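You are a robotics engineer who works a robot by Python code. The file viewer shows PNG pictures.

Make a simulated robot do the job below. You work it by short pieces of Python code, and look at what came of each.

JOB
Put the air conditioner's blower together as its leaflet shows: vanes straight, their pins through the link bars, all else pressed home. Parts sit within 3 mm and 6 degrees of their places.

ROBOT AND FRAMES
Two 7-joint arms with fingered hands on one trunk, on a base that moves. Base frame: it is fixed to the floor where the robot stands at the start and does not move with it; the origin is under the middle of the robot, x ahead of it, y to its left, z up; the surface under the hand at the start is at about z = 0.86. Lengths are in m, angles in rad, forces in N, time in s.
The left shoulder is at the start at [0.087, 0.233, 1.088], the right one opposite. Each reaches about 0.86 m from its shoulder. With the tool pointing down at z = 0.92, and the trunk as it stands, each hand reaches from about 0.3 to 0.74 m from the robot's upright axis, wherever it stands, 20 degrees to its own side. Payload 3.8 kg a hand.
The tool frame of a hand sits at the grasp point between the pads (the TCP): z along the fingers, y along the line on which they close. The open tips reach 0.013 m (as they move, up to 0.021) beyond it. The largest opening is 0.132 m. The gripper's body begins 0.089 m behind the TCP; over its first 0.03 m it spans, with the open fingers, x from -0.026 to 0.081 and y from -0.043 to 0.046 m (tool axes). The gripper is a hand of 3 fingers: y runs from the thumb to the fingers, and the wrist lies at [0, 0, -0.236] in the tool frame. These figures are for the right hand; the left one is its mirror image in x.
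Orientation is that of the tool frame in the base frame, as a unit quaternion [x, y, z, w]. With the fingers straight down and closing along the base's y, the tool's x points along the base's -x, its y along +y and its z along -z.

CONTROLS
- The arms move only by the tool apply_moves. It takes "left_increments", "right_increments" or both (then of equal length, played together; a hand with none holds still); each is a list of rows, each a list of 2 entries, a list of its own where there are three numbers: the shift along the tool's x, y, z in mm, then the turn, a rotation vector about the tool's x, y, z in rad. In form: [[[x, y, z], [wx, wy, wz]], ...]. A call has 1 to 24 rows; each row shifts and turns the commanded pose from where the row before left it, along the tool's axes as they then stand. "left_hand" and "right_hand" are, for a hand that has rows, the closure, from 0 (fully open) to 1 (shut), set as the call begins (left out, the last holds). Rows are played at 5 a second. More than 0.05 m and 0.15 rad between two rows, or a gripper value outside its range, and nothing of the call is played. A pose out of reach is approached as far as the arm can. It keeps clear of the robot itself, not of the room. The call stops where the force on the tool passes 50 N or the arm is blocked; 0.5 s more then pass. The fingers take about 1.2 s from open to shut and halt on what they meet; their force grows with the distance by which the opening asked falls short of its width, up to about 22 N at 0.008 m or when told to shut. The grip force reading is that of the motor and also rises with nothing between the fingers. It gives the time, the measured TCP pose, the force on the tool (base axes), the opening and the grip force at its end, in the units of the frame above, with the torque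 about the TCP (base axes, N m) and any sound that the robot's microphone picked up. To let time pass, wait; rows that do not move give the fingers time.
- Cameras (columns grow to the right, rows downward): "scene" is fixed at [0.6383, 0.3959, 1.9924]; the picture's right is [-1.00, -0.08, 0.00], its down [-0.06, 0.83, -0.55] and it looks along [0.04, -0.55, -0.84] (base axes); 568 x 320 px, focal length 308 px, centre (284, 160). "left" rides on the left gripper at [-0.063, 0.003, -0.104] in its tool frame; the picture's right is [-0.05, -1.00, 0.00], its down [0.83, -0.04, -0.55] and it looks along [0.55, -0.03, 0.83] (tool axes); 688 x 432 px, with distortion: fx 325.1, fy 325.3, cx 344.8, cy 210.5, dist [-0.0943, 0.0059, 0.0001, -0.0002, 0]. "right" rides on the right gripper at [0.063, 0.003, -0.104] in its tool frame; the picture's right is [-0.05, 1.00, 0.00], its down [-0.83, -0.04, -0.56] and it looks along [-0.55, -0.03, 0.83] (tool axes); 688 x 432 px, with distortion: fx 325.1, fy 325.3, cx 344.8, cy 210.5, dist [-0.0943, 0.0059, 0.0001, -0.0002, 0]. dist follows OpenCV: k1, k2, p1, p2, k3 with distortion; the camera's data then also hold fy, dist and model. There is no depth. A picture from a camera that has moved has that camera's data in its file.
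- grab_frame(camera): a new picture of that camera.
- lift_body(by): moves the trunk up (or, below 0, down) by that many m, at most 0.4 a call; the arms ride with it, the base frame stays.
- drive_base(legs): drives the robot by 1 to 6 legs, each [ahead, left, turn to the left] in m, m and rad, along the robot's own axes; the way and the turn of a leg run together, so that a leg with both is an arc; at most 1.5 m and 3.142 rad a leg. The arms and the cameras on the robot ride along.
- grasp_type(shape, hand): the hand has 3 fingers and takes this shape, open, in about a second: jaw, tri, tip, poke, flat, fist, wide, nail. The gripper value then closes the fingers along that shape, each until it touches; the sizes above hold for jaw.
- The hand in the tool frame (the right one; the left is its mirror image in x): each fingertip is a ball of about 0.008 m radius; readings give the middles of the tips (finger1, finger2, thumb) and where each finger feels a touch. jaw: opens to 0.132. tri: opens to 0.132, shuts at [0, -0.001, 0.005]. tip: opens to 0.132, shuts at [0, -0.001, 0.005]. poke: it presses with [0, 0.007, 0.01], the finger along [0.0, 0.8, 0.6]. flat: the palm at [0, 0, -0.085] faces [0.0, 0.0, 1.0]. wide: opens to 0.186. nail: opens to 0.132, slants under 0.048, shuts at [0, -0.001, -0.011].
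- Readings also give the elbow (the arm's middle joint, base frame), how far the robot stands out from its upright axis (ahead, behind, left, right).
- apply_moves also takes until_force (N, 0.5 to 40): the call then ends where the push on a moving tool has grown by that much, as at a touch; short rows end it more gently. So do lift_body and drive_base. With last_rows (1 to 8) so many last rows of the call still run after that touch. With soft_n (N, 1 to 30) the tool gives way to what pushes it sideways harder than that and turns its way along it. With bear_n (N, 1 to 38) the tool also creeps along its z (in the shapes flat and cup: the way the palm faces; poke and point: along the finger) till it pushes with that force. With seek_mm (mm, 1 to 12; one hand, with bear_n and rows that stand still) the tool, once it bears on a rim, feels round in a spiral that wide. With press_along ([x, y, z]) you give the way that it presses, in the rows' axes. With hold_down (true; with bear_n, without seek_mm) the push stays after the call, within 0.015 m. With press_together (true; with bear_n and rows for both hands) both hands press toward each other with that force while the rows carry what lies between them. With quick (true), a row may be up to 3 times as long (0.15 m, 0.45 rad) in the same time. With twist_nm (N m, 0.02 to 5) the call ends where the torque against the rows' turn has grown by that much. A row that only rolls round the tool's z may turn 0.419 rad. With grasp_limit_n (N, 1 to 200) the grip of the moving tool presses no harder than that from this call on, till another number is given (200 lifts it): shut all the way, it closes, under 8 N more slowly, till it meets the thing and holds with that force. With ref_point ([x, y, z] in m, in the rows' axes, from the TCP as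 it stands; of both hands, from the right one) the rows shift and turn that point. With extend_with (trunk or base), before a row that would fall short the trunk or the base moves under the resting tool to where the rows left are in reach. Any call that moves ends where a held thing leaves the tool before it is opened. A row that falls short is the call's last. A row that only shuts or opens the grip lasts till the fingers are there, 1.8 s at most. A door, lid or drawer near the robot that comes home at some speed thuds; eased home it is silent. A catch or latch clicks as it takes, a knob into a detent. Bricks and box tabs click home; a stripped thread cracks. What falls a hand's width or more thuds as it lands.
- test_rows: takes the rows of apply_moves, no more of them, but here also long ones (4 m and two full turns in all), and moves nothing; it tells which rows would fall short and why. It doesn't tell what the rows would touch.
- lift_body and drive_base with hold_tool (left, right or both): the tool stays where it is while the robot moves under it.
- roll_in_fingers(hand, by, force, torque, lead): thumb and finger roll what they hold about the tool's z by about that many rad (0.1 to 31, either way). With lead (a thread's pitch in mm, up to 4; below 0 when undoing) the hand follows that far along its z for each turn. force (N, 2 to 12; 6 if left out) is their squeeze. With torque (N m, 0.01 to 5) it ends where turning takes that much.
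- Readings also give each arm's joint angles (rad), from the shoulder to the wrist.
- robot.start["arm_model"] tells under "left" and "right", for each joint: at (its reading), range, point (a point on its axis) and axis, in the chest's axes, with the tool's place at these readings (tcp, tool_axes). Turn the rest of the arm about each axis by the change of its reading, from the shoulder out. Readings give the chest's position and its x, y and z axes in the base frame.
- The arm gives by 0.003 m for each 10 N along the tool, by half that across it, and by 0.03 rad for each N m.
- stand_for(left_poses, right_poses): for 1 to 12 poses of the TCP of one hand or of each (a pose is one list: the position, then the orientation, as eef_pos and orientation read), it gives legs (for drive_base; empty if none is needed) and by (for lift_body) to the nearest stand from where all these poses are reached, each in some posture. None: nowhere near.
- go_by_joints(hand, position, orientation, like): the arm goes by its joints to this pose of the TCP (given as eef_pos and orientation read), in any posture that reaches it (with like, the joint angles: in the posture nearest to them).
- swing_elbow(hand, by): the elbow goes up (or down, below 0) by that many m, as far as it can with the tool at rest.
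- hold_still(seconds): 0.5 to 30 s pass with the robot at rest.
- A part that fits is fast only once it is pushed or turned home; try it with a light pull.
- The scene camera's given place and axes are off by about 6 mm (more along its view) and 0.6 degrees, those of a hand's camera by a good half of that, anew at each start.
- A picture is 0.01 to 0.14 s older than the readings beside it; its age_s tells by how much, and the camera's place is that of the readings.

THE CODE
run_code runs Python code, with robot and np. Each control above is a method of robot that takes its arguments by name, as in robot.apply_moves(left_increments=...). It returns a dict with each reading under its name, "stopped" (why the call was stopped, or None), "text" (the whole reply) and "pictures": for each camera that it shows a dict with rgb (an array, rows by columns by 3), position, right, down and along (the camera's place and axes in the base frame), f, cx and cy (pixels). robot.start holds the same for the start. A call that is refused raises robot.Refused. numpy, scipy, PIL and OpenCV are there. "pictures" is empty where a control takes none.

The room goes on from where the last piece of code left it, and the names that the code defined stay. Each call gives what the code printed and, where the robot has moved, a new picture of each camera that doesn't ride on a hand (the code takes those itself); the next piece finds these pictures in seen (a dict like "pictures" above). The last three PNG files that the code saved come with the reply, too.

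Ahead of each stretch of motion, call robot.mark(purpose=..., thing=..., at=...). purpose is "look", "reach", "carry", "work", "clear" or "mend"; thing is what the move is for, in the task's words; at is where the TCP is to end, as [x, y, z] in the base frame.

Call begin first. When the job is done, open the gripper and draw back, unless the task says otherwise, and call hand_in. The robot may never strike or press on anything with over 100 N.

Request:
begin()

```text
The code runs in /workdir/runs/start0.
clock: 0.0
left_eef_pos: [0.4393, 0.0157, 1.0942]
left_orientation: [-0.001, 1.0, 0.0, 0.0]
left_ft_force: [0.9, -0.7, 0.3]
left_moment: [-0.01, -0.01, -0.02]
left_width: 0.1319
left_grip_force: 0.1
left_shape: jaw
left_fingertips: [[-0.0124, 0.0739, 0.0054], [0.0113, 0.0737, 0.0057], [0.0001, -0.0745, 0.0035]]
left_joint angles: [2.337, 0.766, -1.051, 1.573, -1.176, 1.937, -0.113]
left_elbow: [0.3811, 0.2865, 1.2141]
right_eef_pos: [0.3603, -0.4905, 1.1716]
right_orientation: [0.0, 1.0, 0.001, 0.0]
right_ft_force: [-0.1, 0.3, 0.0]
right_moment: [0.02, 0.0, -0.03]
right_width: 0.1318
right_grip_force: 0.0
right_shape: jaw
right_fingertips: [[0.0113, 0.0744, 0.0042], [-0.0125, 0.0738, 0.0046], [-0.0001, -0.0746, 0.0045]]
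right_joint angles: [2.564, 0.45, 1.314, 1.513, 1.012, 2.011, -0.086]
right_elbow: [0.3586, -0.2247, 1.2661]
trunk travel left (down, up): [-0.375, 0.107]
robot x, y, heading: [-0.0023, 0.0044, -0.003]
stands out: [0.527, 0.28, 0.353, 0.576]
chest position: [0.0412, 0.0007, 1.0753]
chest axes: [[0.8929, 0.0, -0.4503], [0.0, 1.0, 0.0], [0.4503, 0.0, 0.8929]]
at 0 s; pictures: scene
```

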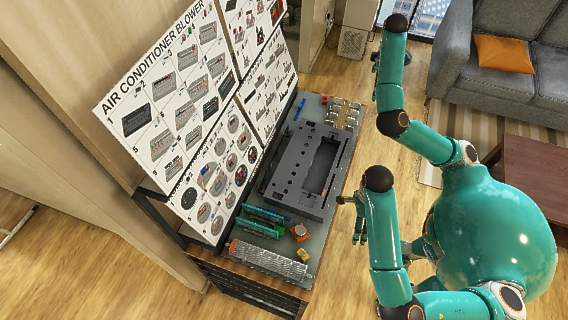

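```python
from PIL import Image
import cv2, os, json
print(os.getcwd())
def save(p,name,scale=1):
    im=Image.fromarray(p['rgb'])
    if scale!=1: im=im.resize((int(im.width*scale),int(im.height*scale)),Image.LANCZOS)
    im.save(name)
print(robot.start.keys())
for c in ['scene','left','right']:
    r=robot.grab_frame(camera=c)
    p=r['pictures'][c]
    print(c,{k:v for k,v in p.items() if k!='rgb'})
    save(p,c+'0.png',3 if c=='scene' else 2)
print(robot.start['arm_model'])
```

```text
/workdir/runs/start0
dict_keys(['stopped', 'text', 'clock', 'left_eef_pos', 'left_orientation', 'left_ft_force', 'left_moment', 'left_width', 'left_grip_force', 'left_shape', 'left_fingertips', 'left_joint angles', 'left_elbow', 'right_eef_pos', 'right_orientation', 'right_ft_force', 'right_moment', 'right_width', 'right_grip_force', 'right_shape', 'right_fingertips', 'right_joint angles', 'right_elbow', 'trunk travel left (down, up)', 'robot x, y, heading', 'stands out', 'chest position', 'chest axes', 'pictures', 'arm_model'])
scene {'position': array([0.6383, 0.3959, 1.9924]), 'right': array([-0.9971, -0.0764,  0.    ]), 'down': array([-0.0639,  0.8341, -0.5479]), 'along': array([ 0.0419, -0.5463, -0.8365]), 'f': 308.1, 'cx': 284.0, 'cy': 160.0, 'age_s': 0.037}
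left {'position': array([0.5033, 0.019 , 1.1988]), 'right': array([ 0.053 , -0.9986,  0.001 ]), 'down': array([-0.831 , -0.0435,  0.5545]), 'along': array([-0.5537, -0.0302, -0.8322]), 'f': 325.1, 'cx': 344.8, 'cy': 210.5, 'fy': 325.3, 'dist': array([-0.0943,  0.0059,  0.0001, -0.0002,  0.    ]), 'model': 'radial', 'age_s': 0.02}
right {'position': array([ 0.2971, -0.4877,  1.2739]), 'right': array([5.240e-02, 9.986e-01, 4.000e-04]), 'down': array([ 0.8315, -0.0439,  0.5538]), 'along': array([ 0.5531, -0.0287, -0.8327]), 'f': 325.1, 'cx': 344.8, 'cy': 210.5, 'fy': 325.3, 'dist': array([-0.0943,  0.0059,  0.0001, -0.0002,  0.    ]), 'model': 'radial', 'age_s': 0.039}
{'left': {'at': [2.33787, 0.76568, -1.05086, 1.57307, -1.1767, 1.93766, -0.11414], 'range': [[-1.15192, 2.96706], [-0.40143, 2.56563], [-2.56563, 2.56563], [0.03491, 2.51327], [-2.86234, 2.86234], [-2.00713, 2.00713], [-3.00197, 3.00197]], 'point': [[0.02, 0.1739, 0.0], [0.0347, 0.2327, 0.033], [0.0969, 0.2565, 0.1031], [0.2402, 0.2845, 0.2778], [0.253, 0.2034, 0.3344], [0.2397, 0.0158, 0.4091], [0.2645, 0.0158, 0.36]], 'axis': [[0.0, -0.9553, -0.2955], [-0.694, -0.2128, 0.6878], [-0.6433, -0.2457, -0.7251], [0.7629, -0.2851, -0.5802], [0.0656, 0.927, -0.3693], [0.8868, 0.1155, 0.4475], [-0.4506, 0.0006, 0.8927]], 'slides': [False, False, False, False, False, False, False], 'tcp': [0.3462, 0.0157, 0.1981], 'tool_axes': [[-0.8927, -0.0016, -0.4506], [-0.0012, 1.0, -0.0013], [0.4506, -0.0006, -0.8927]]}, 'right': {'at': [2.56441, 0.45099, 1.31493, 1.51372, 1.01177, 2.00992, -0.08587], 'range': [[-1.15192, 2.96706], [-0.40143, 2.56563], [-2.56563, 2.56563], [0.03491, 2.51327], [-2.86234, 2.86234], [-2.00713, 2.00713], [-3.00197, 3.00197]], 'point': [[0.02, -0.1739, 0.0], [0.0311, -0.2318, 0.0358], [0.0833, -0.2221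, 0.1167], [0.1964, -0.2261, 0.3141], [0.1881, -0.3074, 0.3712], [0.1354, -0.4899, 0.4411], [0.1602, -0.4899, 0.392]], 'axis': [[0.0, -0.9553, 0.2955], [0.838, -0.1613, -0.5213], [0.5395, 0.1012, 0.8359], [0.7899, -0.4045, -0.4609], [-0.2602, -0.9017, 0.3454], [0.8897, -0.0849, 0.4486], [0.4502, -0.0004, -0.8929]], 'slides': [False, False, False, False, False, False, False], 'tcp': [0.2418, -0.49, 0.2301], 'tool_axes': [[-0.8929, -0.0009, -0.4502], [-0.0006, 1.0, -0.0008], [0.4502, -0.0004, -0.8929]]}}
at 0 s; pictures: scene0.png, left0.png, right0.png
```

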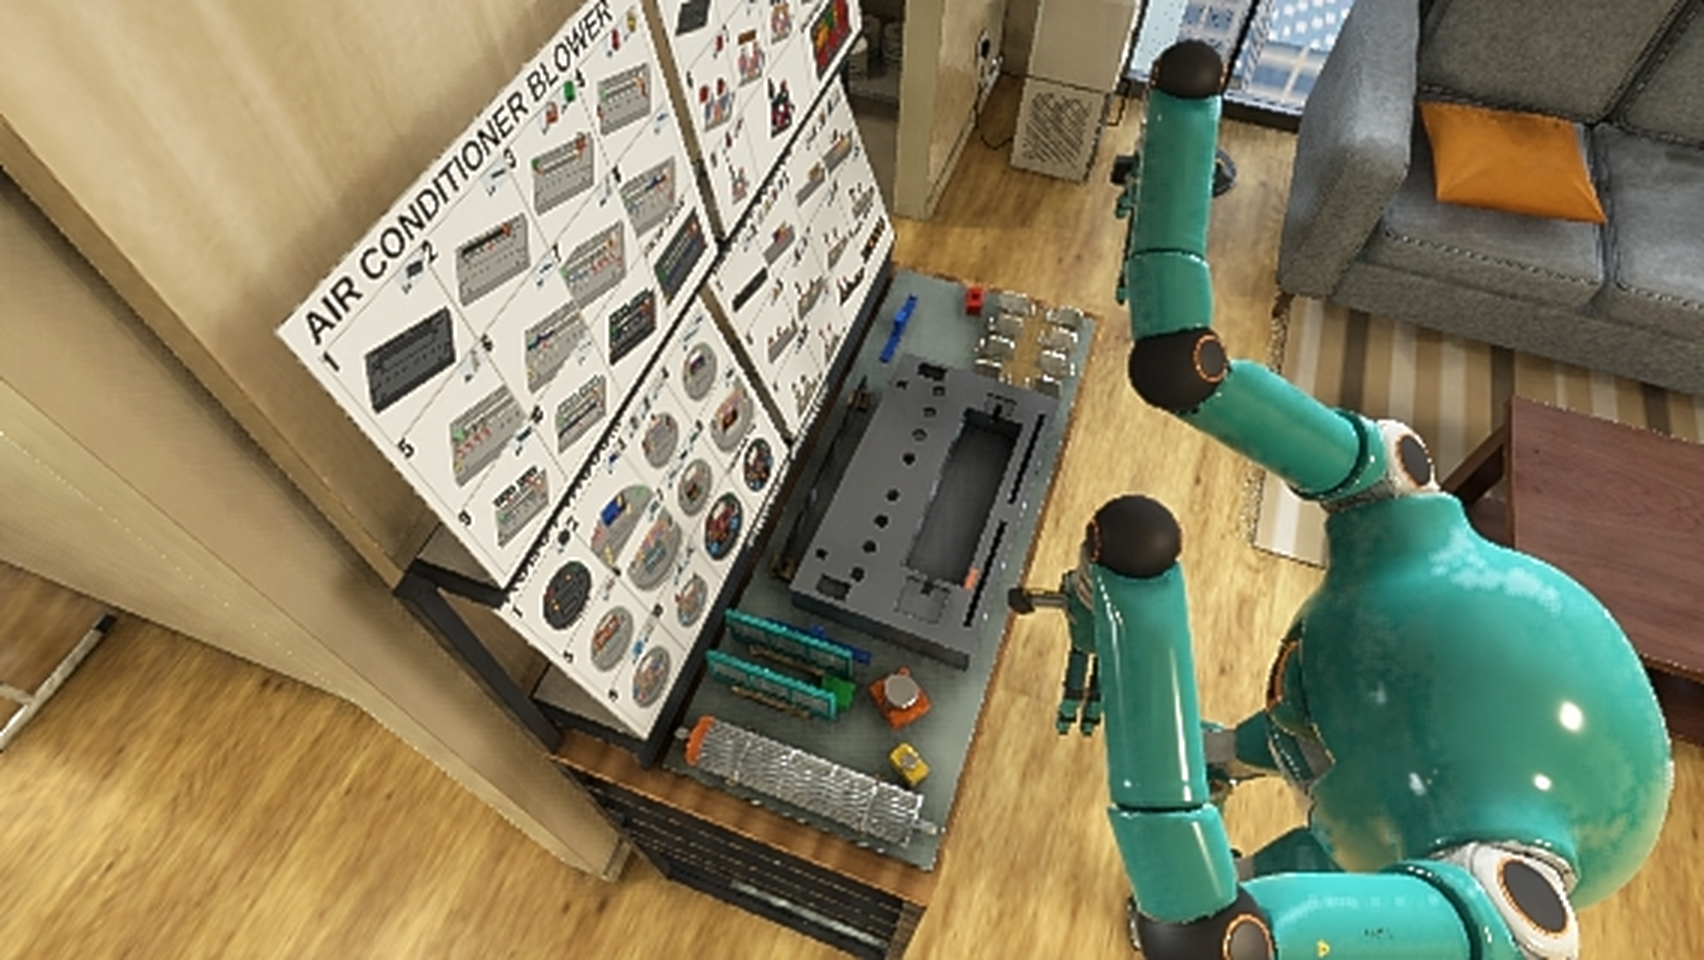

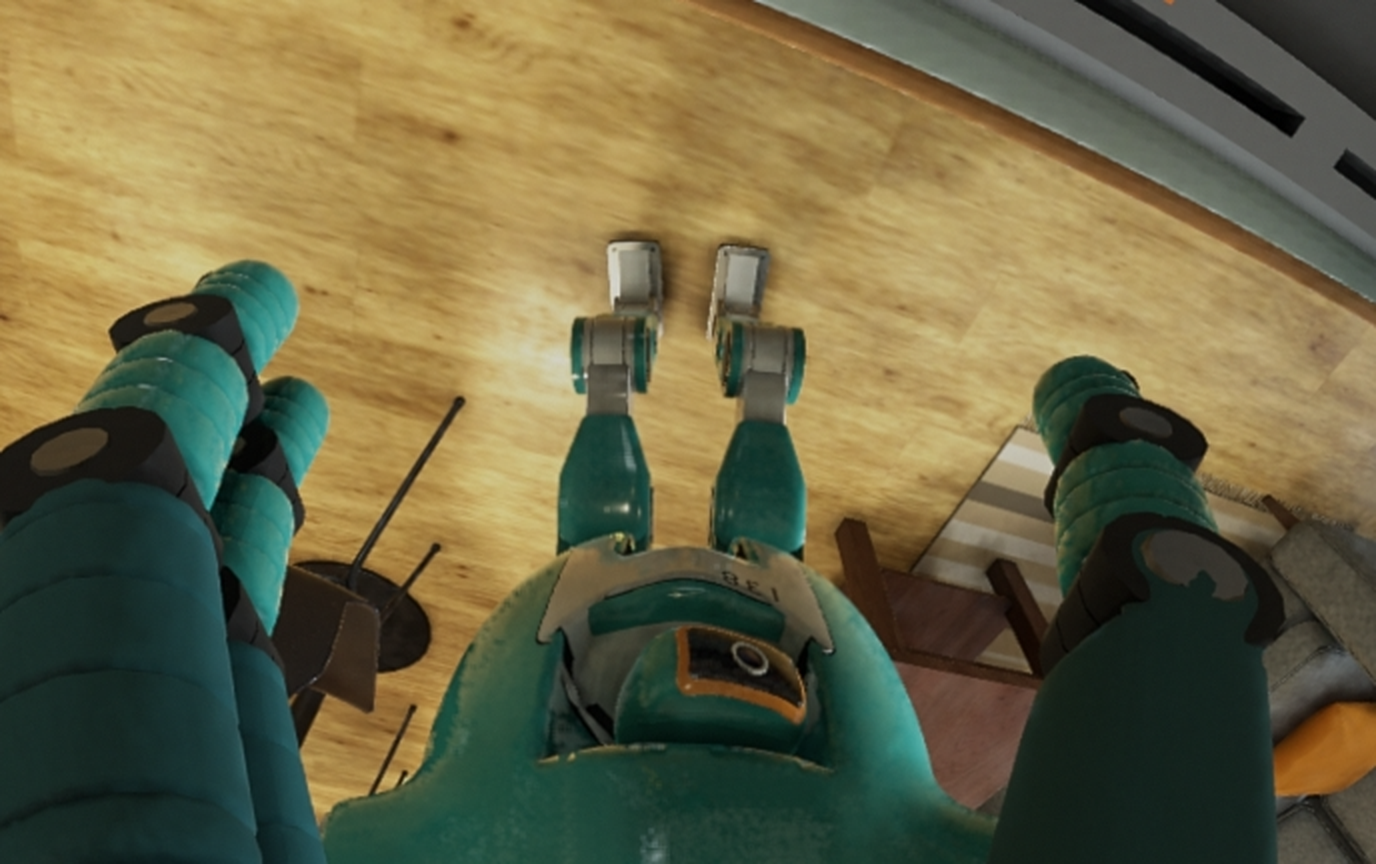

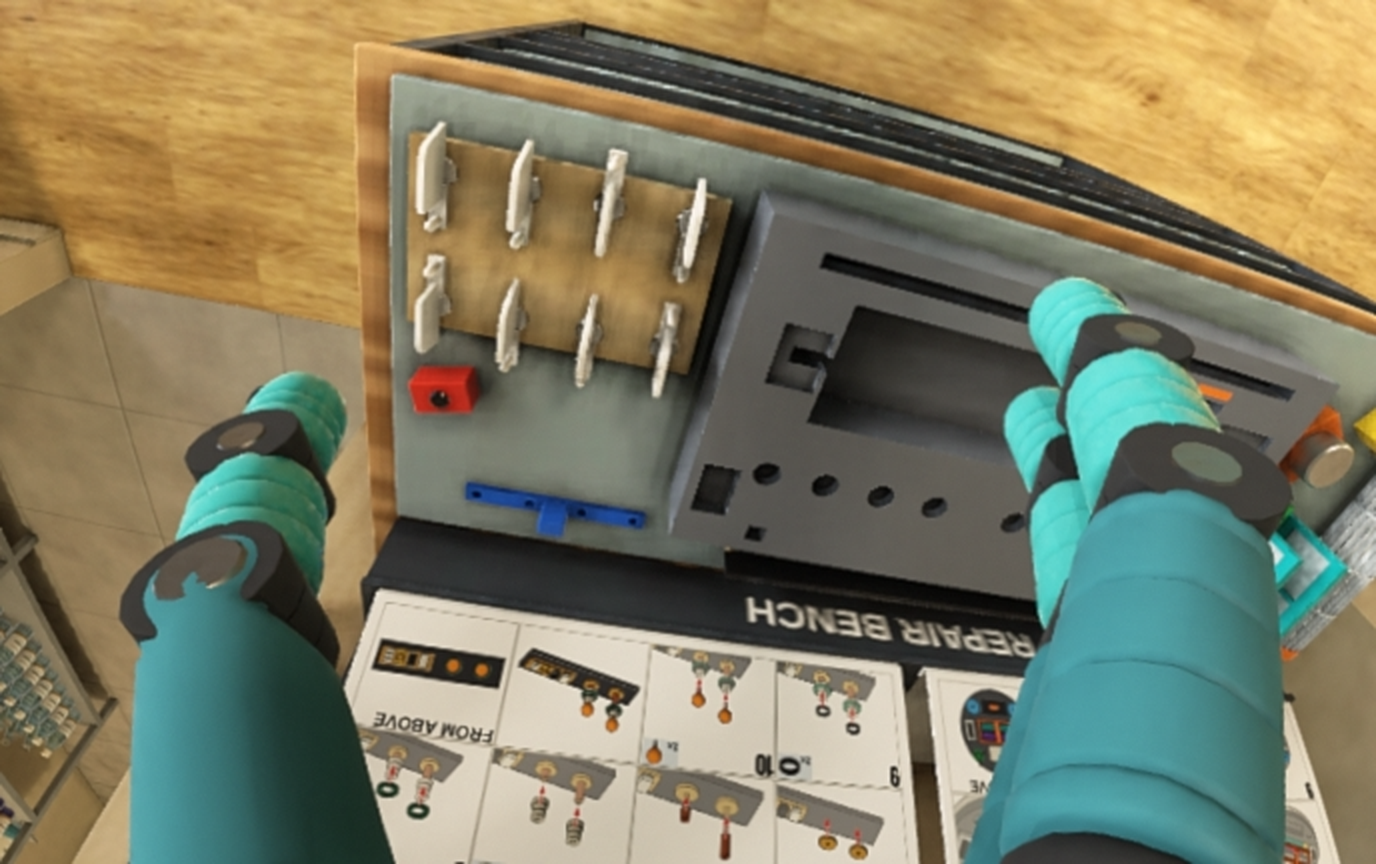

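```python
from scipy.spatial.transform import Rotation as Rot
np.set_printoptions(precision=4,suppress=True,linewidth=160)
def ray(p,u,v):
    fx=p['f']; fy=p.get('fy',fx)
    if 'dist' in p:
        K=np.array([[fx,0,p['cx']],[0,fy,p['cy']],[0,0,1.]])
        xy=cv2.undistortPointsIter(np.array([[[u,v]]],float),K,np.array(p['dist'],float),None,None,(cv2.TERM_CRITERIA_COUNT|cv2.TERM_CRITERIA_EPS,50,1e-9))[0,0]
    else: xy=[(u-p['cx'])/fx,(v-p['cy'])/fy]
    d=xy[0]*np.array(p['right'])+xy[1]*np.array(p['down'])+np.array(p['along'])
    return np.array(p['position']),d/np.linalg.norm(d)
def onz(p,u,v,z):
    o,d=ray(p,u,v); return o+d*(z-o[2])/d[2]
def proj(p,X):
    X=np.atleast_2d(X)-p['position']
    x=X@p['right']/(X@p['along']); y=X@p['down']/(X@p['along'])
    if 'dist' in p:
        k1,k2,p1,p2,k3=p['dist']; r2=x*x+y*y
        s=1+k1*r2+k2*r2*r2+k3*r2**3
        x,y=x*s+2*p1*x*y+p2*(r2+2*x*x), y*s+p1*(r2+2*y*y)+2*p2*x*y
    return np.c_[p['cx']+p['f']*x,p['cy']+p.get('fy',p['f'])*y]
def tri(obs):
    A=np.zeros((3,3)); b=np.zeros(3)
    rs=[ray(*o) for o in obs]
    for o,d in rs:
        M=np.eye(3)-np.outer(d,d); A+=M; b+=M@o
    X=np.linalg.solve(A,b)
    return X,[float(np.linalg.norm(np.cross(X-o,d))) for o,d in rs]
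P={}
def shot(c,name=None,scale=2,sv=True):
    p=robot.grab_frame(camera=c)['pictures'][c]
    if name:
        P[name]=p
        if sv: save(p,name+'.png',scale)
    return p
def crop(p,box,name,scale=4):
    im=Image.fromarray(p['rgb']).crop(box)
    im.resize((int(im.width*scale),int(im.height*scale)),Image.BICUBIC).save(name)
S=shot('scene','s0',sv=False); R0=shot('right','r0',sv=False); L0=shot('left','l0',sv=False)
for nm,uv in dict(matFR=(1093/3,318/3),matFL=(932/3,868/3),matBL=(662/3,765/3),matBR=(900/3,268/3)).items():
    print(nm,onz(S,*uv,0.86))
for nm,uv in dict(matFR=(392/2,75/2),matBR=(398/2,515/2),red=(440/2,398/2)).items():
    print(nm,onz(R0,*uv,0.86))
print(tri([(S,1093/3,318/3),(R0,392/2,75/2)]))
print(tri([(S,974/3,297/3),(R0,440/2,398/2)]))
print('hole1',tri([(S,938/3,391/3),(R0,766/2,473/2)]))
print('hole4',tri([(S,909/3,458/3),(R0,934/2,507/2)]))
crop(S,(80,0,300,260),'a.png',5)
crop(S,(210,80,380,300),'b.png',6)
```

```text
matFR [ 0.3219 -0.6936  0.86  ]
matFL [0.5627 0.1806 0.86  ]
matBL [0.8941 0.088  0.86  ]
matBR [ 0.6459 -0.7855  0.86  ]
matFR [ 0.3198 -0.6633  0.86  ]
matBR [ 0.6563 -0.7592  0.86  ]
red [ 0.5412 -0.6896  0.86  ]
(array([ 0.3251, -0.6541,  0.8942]), [0.008592831541853611, 0.00859283154185353])
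(array([ 0.5204, -0.6742,  0.9044]), [0.006623081025874024, 0.006623081025874227])
hole1 (array([ 0.5739, -0.4543,  0.9333]), [0.006309964927295623, 0.006309964927295757])
hole4 (array([ 0.6111, -0.334 ,  0.9328]), [0.005566725027374353, 0.005566725027374516])
at 0 s; pictures: a.png, b.png
```

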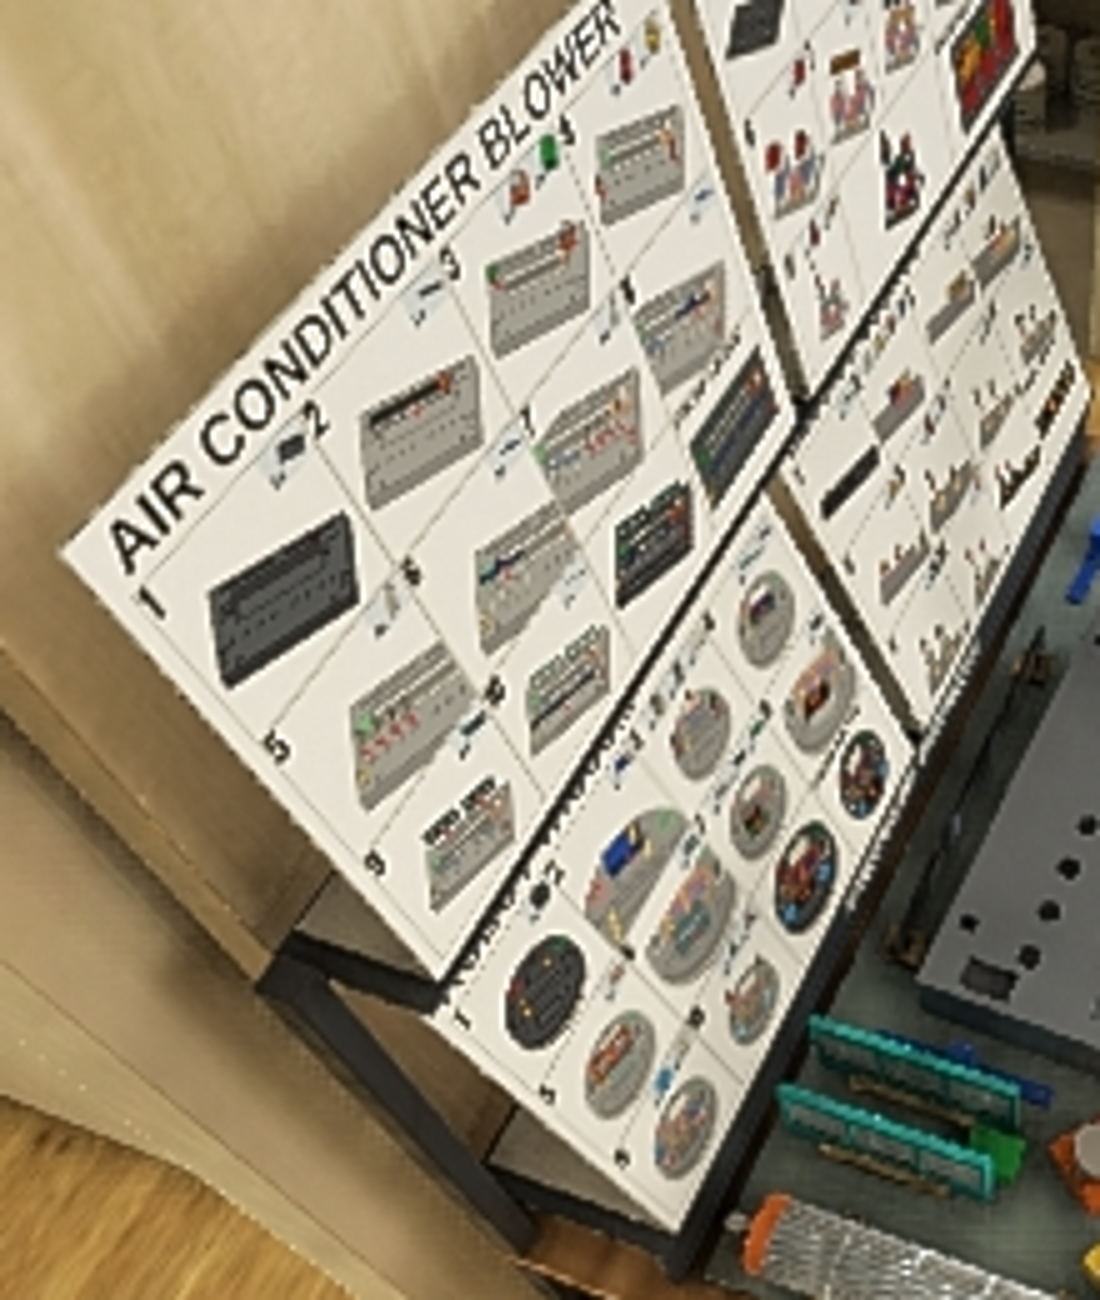

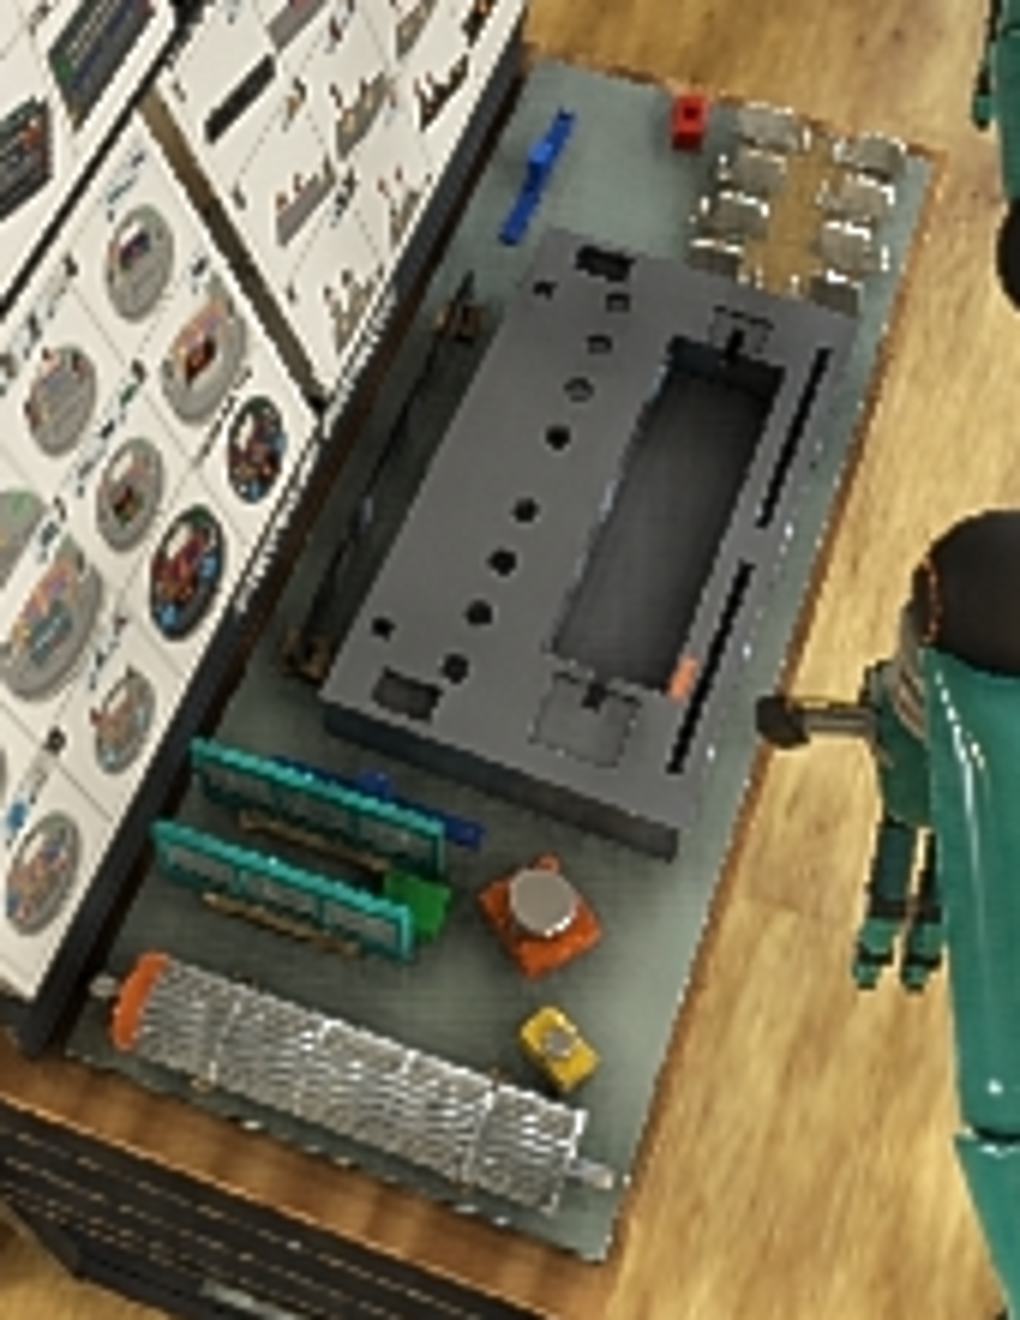

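```python
th=np.radians(-15.5)
A=np.array([np.cos(th),np.sin(th),0]); Lf=np.array([-np.sin(th),np.cos(th),0]); Z=np.array([0,0,1.])
def B(X): X=np.asarray(X); return np.stack([X@A,X@Lf,X@Z],-1)
def W(a,l,z): return a*A+l*Lf+z*Z
for z in (0.86,0.88,0.90):
    print(z,[B(onz(S,*uv,z)) for uv in [(1093/3,318/3),(932/3,868/3),(662/3,765/3),(900/3,268/3)]])
bl=onz(S,216,245,0.92); print('lower board BL',B(bl), B(onz(S,263,147,0.92)))
def onplane(p,u,v,n,c):
    o,d=ray(p,u,v); return o+d*(c-o@n)/(d@n)
for uv in [(92,110),(168,195),(166,203)]:
    print(uv,B(onplane(S,*uv,Lf,bl@Lf)))
br=onz(S,263,147,0.92)
for uv in [(239,82),(233,98)]:
    print(uv,B(onplane(S,*uv,Lf,br@Lf)))
# right camera
for uv in [(378/2,592/2),(900/2,664/2),(926/2,672/2)]:
    print(B(onz(R0,*uv,0.92)))
print(tri([(S,263,147),(R0,926/2,672/2)]))
print(robot.start['text'])
```

```text
0.86 [array([ 0.4956, -0.5823,  0.86  ]), array([0.4939, 0.3244, 0.86  ]), array([0.8381, 0.3237, 0.86  ]), array([ 0.8323, -0.5843,  0.86  ])]
0.88 [array([ 0.4958, -0.5623,  0.88  ]), array([0.4942, 0.3284, 0.88  ]), array([0.8323, 0.3278, 0.88  ]), array([ 0.8266, -0.5642,  0.88  ])]
0.9 [array([ 0.496 , -0.5423,  0.9   ]), array([0.4945, 0.3324, 0.9   ]), array([0.8265, 0.3318, 0.9   ]), array([ 0.8209, -0.5442,  0.9   ])]
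lower board BL [0.8518 0.3098 0.92  ] [ 0.8553 -0.1404  0.92  ]
(92, 110) [0.9695 0.3098 1.5721]
(168, 195) [0.9227 0.3098 1.2613]
(166, 203) [0.9555 0.3098 1.1886]
(239, 82) [ 0.9216 -0.1404  1.2654]
(233, 98) [ 0.9573 -0.1404  1.1776]
[ 0.8661 -0.5527  0.92  ]
[ 0.8613 -0.0983  0.92  ]
[ 0.8684 -0.0691  0.92  ]
(array([ 0.7738, -0.3241,  0.9604]), [0.011167516195897726, 0.011167516195897686])
clock: 0.0
left_eef_pos: [0.4393, 0.0157, 1.0942]
left_orientation: [-0.001, 1.0, 0.0, 0.0]
left_ft_force: [0.9, -0.7, 0.3]
left_moment: [-0.01, -0.01, -0.02]
left_width: 0.1319
left_grip_force: 0.1
left_shape: jaw
left_fingertips: [[-0.0124, 0.0739, 0.0054], [0.0113, 0.0737, 0.0057], [0.0001, -0.0745, 0.0035]]
left_joint angles: [2.337, 0.766, -1.051, 1.573, -1.176, 1.937, -0.113]
left_elbow: [0.3811, 0.2865, 1.2141]
right_eef_pos: [0.3603, -0.4905, 1.1716]
right_orientation: [0.0, 1.0, 0.001, 0.0]
right_ft_force: [-0.1, 0.3, 0.0]
right_moment: [0.02, 0.0, -0.03]
right_width: 0.1318
right_grip_force: 0.0
right_shape: jaw
right_fingertips: [[0.0113, 0.0744, 0.0042], [-0.0125, 0.0738, 0.0046], [-0.0001, -0.0746, 0.0045]]
right_joint angles: [2.564, 0.45, 1.314, 1.513, 1.012, 2.011, -0.086]
right_elbow: [0.3586, -0.2247, 1.2661]
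trunk travel left (down, up): [-0.375, 0.107]
robot x, y, heading: [-0.0023, 0.0044, -0.003]
stands out: [0.527, 0.28, 0.353, 0.576]
chest position: [0.0412, 0.0007, 1.0753]
chest axes: [[0.8929, 0.0, -0.4503], [0.0, 1.0, 0.0], [0.4503, 0.0, 0.8929]]
at 0 s; pictures: none, as the robot has not moved
```

```python
ST={'r':robot.start}
def upd(r):
    if 'left_eef_pos' in r: ST['r']=r
    return r
def pose(h):
    r=ST['r']; return np.array(r[h+'_eef_pos'],float),Rot.from_quat(r[h+'_orientation'])
def Rdown(yaw=0.,pitch=0.,roll=0.):
    """fingers down; yaw about z from the bench's axes (deg); pitch>0 tips the fingers ahead; roll>0 tips the fingers left"""
    R0_=Rot.from_matrix(np.array([[-1,0,0],[0,1,0],[0,0,-1.]]).T)
    return Rot.from_euler('z',th+np.radians(yaw))*Rot.from_euler('y',-np.radians(pitch))*Rot.from_euler('x',np.radians(roll))*R0_
def pz(p,R): return list(map(float,p))+list(map(float,R.as_quat()))
lp=[pz(W(*x),Rdown(y)) for x,y in [((0.67,0.27,0.9),0),((0.75,0.15,0.92),0),((0.55,0.2,0.9),0),((0.53,-0.05,0.96),-90),((0.6,-0.15,0.96),-90),((0.8,-0.15,0.92),-90)]]
rp=[pz(W(*x),Rdown(y)) for x,y in [((0.52,-0.55,0.93),0),((0.79,-0.47,0.89),90),((0.68,-0.54,0.89),0),((0.68,-0.05,0.98),0),((0.8,-0.15,0.92),90)]]
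r=robot.stand_for(left_poses=lp,right_poses=rp); print(r['text'])
print(Rdown(0,100).apply([0,0,1]),Rdown(0,100).apply([1,0,0]))
```

```text
legs: None
by: None
[ 0.949  -0.2632  0.1736] [ 0.1673 -0.0464 -0.9848]
at 0 s; pictures: scene
```

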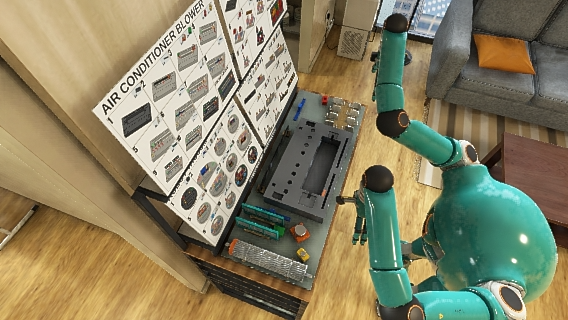

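```python
from scipy.optimize import least_squares
AM=robot.start['arm_model']
def fk(h,q,ch=None,full=False):
    m=AM[h]; R=np.eye(3); t=np.zeros(3); pts=[]
    for i in range(7):
        ax=np.array(m['axis'][i]); ax=ax/np.linalg.norm(ax); pt=np.array(m['point'][i])
        pts.append(R@pt+t)
        Ri=Rot.from_rotvec(ax*(q[i]-m['at'][i])).as_matrix()
        t=t+R@(pt-Ri@pt); R=R@Ri
    p=R@np.array(m['tcp'])+t; Rt=R@np.array(m['tool_axes']).T
    if ch is None: ch=chest()
    cp,cR=ch
    if full: return cp+cR@p, cR@Rt, [cp+cR@x for x in pts]
    return cp+cR@p, cR@Rt
def chest():
    r=ST['r']; return np.array(r['chest position']),np.array(r['chest axes']).T
for h in ('left','right'):
    print(fk(h,ST['r'][h+'_joint angles'],full=True))
def chest_at(a,l,dz=0):
    Rz=Rot.from_euler('z',th).as_matrix()
    return W(a,l,0)+Rz@np.array([0.0435,-0.0037,1.0753+dz]), Rz@np.array(robot.start['chest axes']).T
def ik(h,p,R,q0=None,ch=None):
    m=AM[h]; lo,hi=np.array(m['range']).T
    if q0 is None: q0=np.array(ST['r'][h+'_joint angles'])
    q0=np.clip(q0,lo+.031,hi-.031)
    def f(q):
        pp,RR=fk(h,q,ch)
        return np.r_[(pp-p)*10,Rot.from_matrix(RR@R.as_matrix().T).as_rotvec(),0.01*(q-q0)]
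    s=least_squares(f,q0,bounds=(lo+.03,hi-.03))
    return s.x,np.linalg.norm(s.fun[:3])/10,np.linalg.norm(s.fun[3:6])
for grp,hand in ((lp,'left'),(rp,'right')):
    for x in grp:
        r=robot.stand_for(**{hand+'_poses':[x]}); print(hand,B(np.array(x[:3])),r['legs'],r['by'], ik(hand,np.array(x[:3]),Rot.from_quat(x[3:]),ch=chest_at(0.16,-0.13)))
```

```text
(array([0.4395, 0.0164, 1.096 ]), array([[-1.    , -0.0032, -0.001 ],
       [-0.0031,  1.    , -0.0012],
       [ 0.001 , -0.0012, -1.    ]]), [array([0.0591, 0.1746, 1.0663]), array([0.087 , 0.2334, 1.0891]), array([0.1742, 0.2572, 1.1236]), array([0.3808, 0.2854, 1.2149]), array([0.4178, 0.2043, 1.2597]), array([0.4398, 0.0167, 1.3323]), array([0.4397, 0.0166, 1.2773])])
(array([ 0.361 , -0.4889,  1.1722]), array([[-1.    , -0.0019, -0.0005],
       [-0.0019,  1.    , -0.0011],
       [ 0.0005, -0.0011, -1.    ]]), [array([ 0.0591, -0.1732,  1.0663]), array([ 0.0851, -0.2311,  1.0933]), array([ 0.1682, -0.2213,  1.1419]), array([ 0.3581, -0.2251,  1.2672]), array([ 0.3765, -0.3063,  1.322 ]), array([ 0.3611, -0.4886,  1.4085]), array([ 0.3611, -0.4887,  1.3535])])
left [0.67 0.27 0.9 ] [[0.15, -0.075, 0.0]] 0.0 (array([ 1.8087,  1.629 , -1.2846,  1.6898, -1.3732,  1.5303, -1.08  ]), np.float64(5.0616709189378534e-06), np.float64(0.00017042228819869304))
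left [0.75 0.15 0.92] [[0.15, 0.0, 0.0], [0.0, 0.0, -0.524]] 0.0 (array([ 1.9093,  1.2211, -1.2091,  1.4267, -1.4587,  1.6709, -0.9182]), np.float64(3.513692616398832e-06), np.float64(9.826158585568623e-05))
left [0.55 0.2  0.9 ] [[0.075, 0.0, 0.0]] 0.0 (array([ 1.9087,  1.8393, -1.3597,  2.2536, -1.3322,  1.4482, -0.7248]), np.float64(7.19700550560364e-06), np.float64(0.00021684169570083608))
left [ 0.53 -0.05  0.96] [[0.075, -0.075, 0.0]] 0.0 (array([ 1.9175,  0.9419, -0.8975,  2.1863, -1.3038,  1.8453, -1.423 ]), np.float64(5.4715393068975145e-06), np.float64(0.00017811229375762778))
left [ 0.6  -0.15  0.96] [[0.075, -0.225, 0.0]] 0.0 (array([ 2.0775,  0.667 , -1.0852,  1.7447, -1.4134,  1.7879, -1.5777]), np.float64(4.7175487728648296e-06), np.float64(0.00015879560956769367))
left [ 0.8  -0.15  0.92] [[0.15, -0.075, 0.0], [0.0, 0.0, -1.047]] 0.0 (array([ 2.1698,  0.3483, -1.3079,  0.6309, -1.4986,  1.6683, -2.3855]), np.float64(3.415701650762978e-05), np.float64(0.0007921957315454546))
right [ 0.52 -0.55  0.93] [[0.0, -0.075, 0.0]] 0.0 (array([ 2.2011,  0.0316,  1.6257,  2.1959,  1.3757,  1.7274, -0.2123]), np.float64(4.394596412362224e-06), np.float64(0.00011236962463288609))
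right [ 0.79 -0.47  0.89] [[0.075, -0.3, 0.0]] 0.0 (array([ 2.1758,  0.0944,  1.8125,  1.1609,  1.5347,  1.6348, -0.7947]), np.float64(2.350483054423534e-06), np.float64(0.00011006926791960444))
right [ 0.68 -0.54  0.89] [[0.15, -0.075, 0.0]] 0.0 (array([2.159 , 0.0548, 1.7627, 1.6474, 1.5321, 1.6601, 0.3221]), np.float64(3.023510863924632e-06), np.float64(7.985143480286388e-05))
right [ 0.68 -0.05  0.98] [[0.075, 0.0, 0.0]] 0.0 (array([ 2.7994, -0.3714,  2.5356,  0.9543,  1.1477,  1.6961,  1.7078]), np.float64(0.005656554186985005), np.float64(0.11708945476947344))
right [ 0.8  -0.15  0.92] [[0.15, -0.075, 0.0]] 0.0 (array([ 2.3251, -0.2628,  1.823 ,  0.7867,  1.5997,  1.7068, -0.0373]), np.float64(5.385248989805455e-06), np.float64(7.454937806269626e-05))
at 0 s; pictures: scene
```

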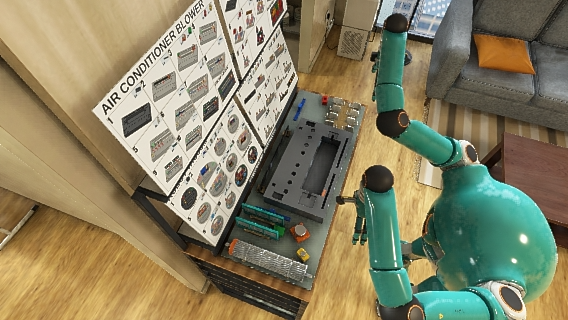

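```python
from scipy.spatial.transform import Slerp
CMD={}
def brief(r,hands=('left','right')):
    s=f"t={r['clock']:.1f} stopped={r['stopped']}"
    for h in hands:
        p=np.array(r[h+'_eef_pos']); R=Rot.from_quat(r[h+'_orientation'])
        e=(Rot.from_euler('z',-th)*R*(Rot.from_euler('z',-th)*Rdown()).inv()).as_euler('ZYX',degrees=True)
        s+=f"\n {h}: B={B(p)} ypr={np.round([e[0],-e[1],e[2]],2)} F={np.round(B(np.array(r[h+'_ft_force'])),1)} M={np.round(B(np.array(r[h+'_moment'])),2)} w={r[h+'_width']} g={r[h+'_grip_force']} q={np.round(r[h+'_joint angles'],2)}"
    known=set(k+':' for k in robot.start.keys())
    extra=[l for l in r['text'].split('\n') if not any(l.startswith(k) for k in known) and not l.startswith('pictures')]
    if extra: s+='\n '+' | '.join(extra)
    print(s)
def samples(p0,R0,wps,step=0.04,rstep=0.12,blend=0.03,n=None,ease=True):
    ps=[np.array(p0)]+[np.array(w[0],float) for w in wps]; Rs=[R0]+[w[1] for w in wps]
    seg=[max(np.linalg.norm(ps[i+1]-ps[i])/step,(Rs[i+1]*Rs[i].inv()).magnitude()/rstep,1e-3) for i in range(len(wps))]
    T=np.r_[0,np.cumsum(seg)]; sl=Slerp(T,Rot.concatenate(Rs)); ps=np.array(ps)
    if n is None: n=int(np.ceil(T[-1]+(1.5 if ease and T[-1]>1 else 0)))
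    n=max(n,1)
    v=np.ones(n)
    if ease and n>=3: v[0]=0.55; v[-1]=0.4
    if ease and n>=6: v[-2]=0.8; v[1]=0.9
    s=np.cumsum(v)/v.sum()*T[-1]; s[-1]=T[-1]
    out=[]
    for k,t in enumerate(s):
        w=min(blend/step,t,T[-1]-t)
        tt=np.linspace(t-w,t+w,9)
        p=np.array([np.interp(tt,T,ps[:,j]).mean() for j in range(3)])
        out.append((p,sl(min(t,T[-1]))))
    return out
def torows(p0,R0,sm):
    rows=[]
    for p,R in sm:
        rows.append([list(map(float,R0.inv().apply(p-p0)*1000)),list(map(float,(R0.inv()*R).as_rotvec()))]); p0,R0=p,R
    return rows
def mark(purpose,thing,at): robot.mark(purpose=purpose,thing=thing,at=[float(x) for x in at])
def plan(h,wps,**k):
    p0,R0=pose(h); return torows(p0,R0,samples(p0,R0,wps,**k))
def test(h,wps,**k):
    rows=plan(h,wps,**k); r=robot.test_rows(**{h+'_increments':rows[:24]}); print(len(rows),'rows:',r['text'])
def arc(da,dl,dth):
    V=np.array([[np.sin(dth),-(1-np.cos(dth))],[1-np.cos(dth),np.sin(dth)]])/dth if abs(dth)>1e-6 else np.eye(2)
    x=np.linalg.solve(V,[da,dl]); return [float(x[0]),float(x[1]),float(dth)]
x,y,hd=ST['r']['robot x, y, heading']
tg=W(0.16,-0.13,0); d=Rot.from_euler('z',-hd).apply(tg-np.array([x,y,0]))
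leg=arc(d[0],d[1],th-hd); print(leg)
mark('reach','bench with the blower parts',W(0.6,-0.114,1.094))
r=upd(robot.drive_base(legs=[leg])); brief(r); print(r['robot x, y, heading'],r['stands out'])
shot('left','l1'); shot('right','r1')
```

```text
[0.14454240702963542, -0.15468324123455524, -0.26752603405912107]
t=2.1 stopped=None
 left: B=[ 0.6024 -0.1186  1.0958] ypr=[ 0.33  0.03 -0.23] F=[-0.2  0.4  0.3] M=[-0.04 -0.02  0.  ] w=0.1319 g=0.0 q=[ 2.34  0.77 -1.05  1.57 -1.18  1.94 -0.11]
 right: B=[ 0.5261 -0.6254  1.1712] ypr=[ 0.44 -0.    0.  ] F=[-0.6  1.   0.9] M=[-0.03 -0.03  0.03] w=0.1318 g=0.1 q=[ 2.56  0.45  1.31  1.51  1.01  2.01 -0.09]
[0.1203, -0.1719, -0.263] [0.526, 0.28, 0.353, 0.575]
at 2 s; pictures: scene, l1.png, r1.png
```

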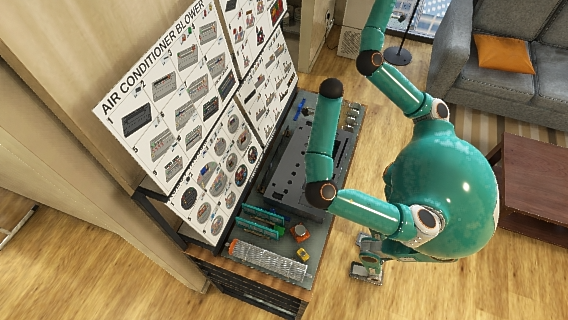

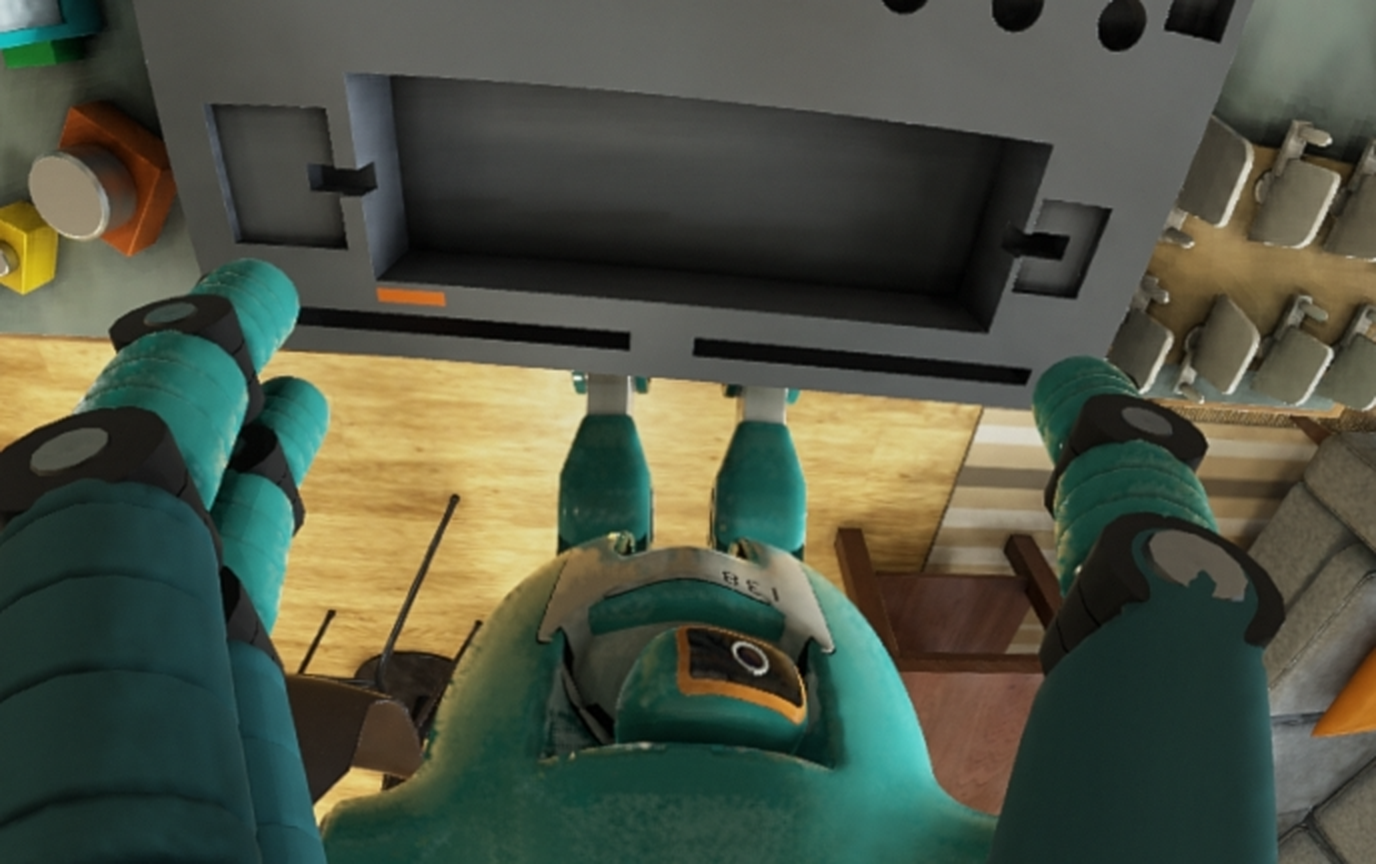

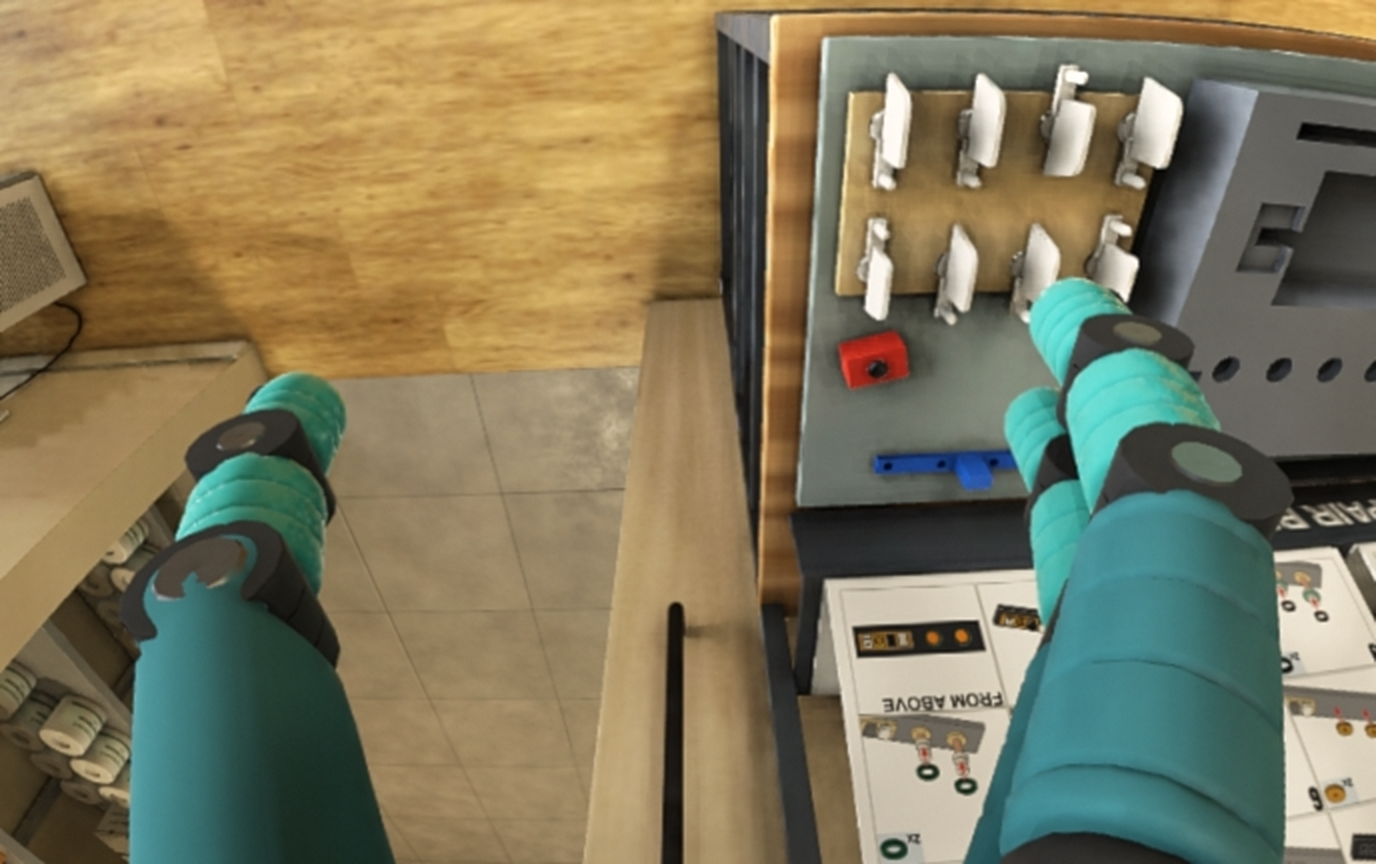

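```python
CAMT={'left':np.array([-0.063,0.003,-0.104]),'right':np.array([0.063,0.003,-0.104])}
def tcp_for_cam(h,c,R): return c-R.apply(CAMT[h])
Rv=Rdown(0,42); pv=W(0.67,0.03,1.17)
Rl=Rdown(0,106); pl=tcp_for_cam('left',W(0.69,0.09,1.48),Rl); print(B(pl))
test('left',[(pv,Rv),(pl,Rl)])
q,_,_=ik('left',pv,Rv); print(q,_); print(ik('left',pl,Rl,q))
```

```text
[0.8073 0.087  1.4481]
17 rows: every row is in reach
left fingertips at the last pose, as now bent (base frame): [[0.822, -0.063, 1.462], [0.828, -0.065, 1.439], [0.784, -0.207, 1.449]]
[ 2.3142  1.282  -0.9457  2.0445 -1.6395  1.7906 -0.3175] 0.00010769621207015661
(array([ 2.3111,  1.3153, -0.9739,  1.7467, -2.6419,  1.0853, -0.466 ]), np.float64(3.7357354434932718e-06), np.float64(0.00016034335710787682))
at 2 s; pictures: scene
```

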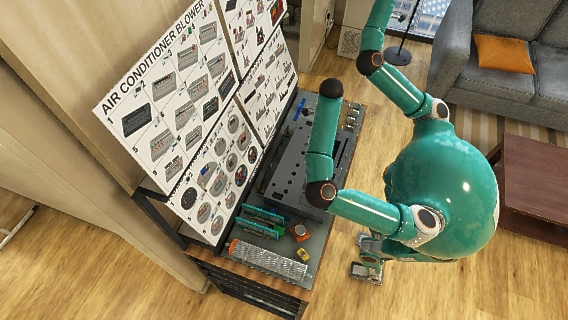

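```python
def go(h,wps,hand=None,show=True,kw=None,**k):
    rows=plan(h,wps,**k); kw=dict(kw or {})
    while rows:
        a={h+'_increments':rows[:24]}; rows=rows[24:]
        if hand is not None: a[h+'_hand']=float(hand)
        r=upd(robot.apply_moves(**a,**kw))
        if r['stopped']: break
    if show: brief(r,(h,))
    return r
mark('look','leaflet',pl)
go('left',[(pv,Rv)]); shot('left','l2')
go('left',[(pl,Rl)]); shot('left','l3',scale=2.5)
```

```text
t=4.2 stopped=None
 left: B=[0.6701 0.0282 1.1717] ypr=[-0.11 41.71  0.29] F=[-0.2 -0.1  0.1] M=[ 0.01  0.05 -0.01] w=0.1319 g=0.0 q=[ 2.49  1.33 -1.18  2.04 -1.58  1.68 -0.31]
 left joints allow a turn about the tool's z of: [2.618, -3.316]
t=7.5 stopped=None
 left: B=[0.8063 0.087  1.4443] ypr=[ 179.86   73.99 -179.88] F=[ 0.8 -0.5 -0.5] M=[ 0.   -0.01 -0.02] w=0.1319 g=0.0 q=[ 2.44  1.37 -1.18  1.77 -2.63  1.04 -0.36]
 left joints allow a turn about the tool's z of: [2.967, -4.014]
at 8 s; pictures: scene, l2.png, l3.png
```

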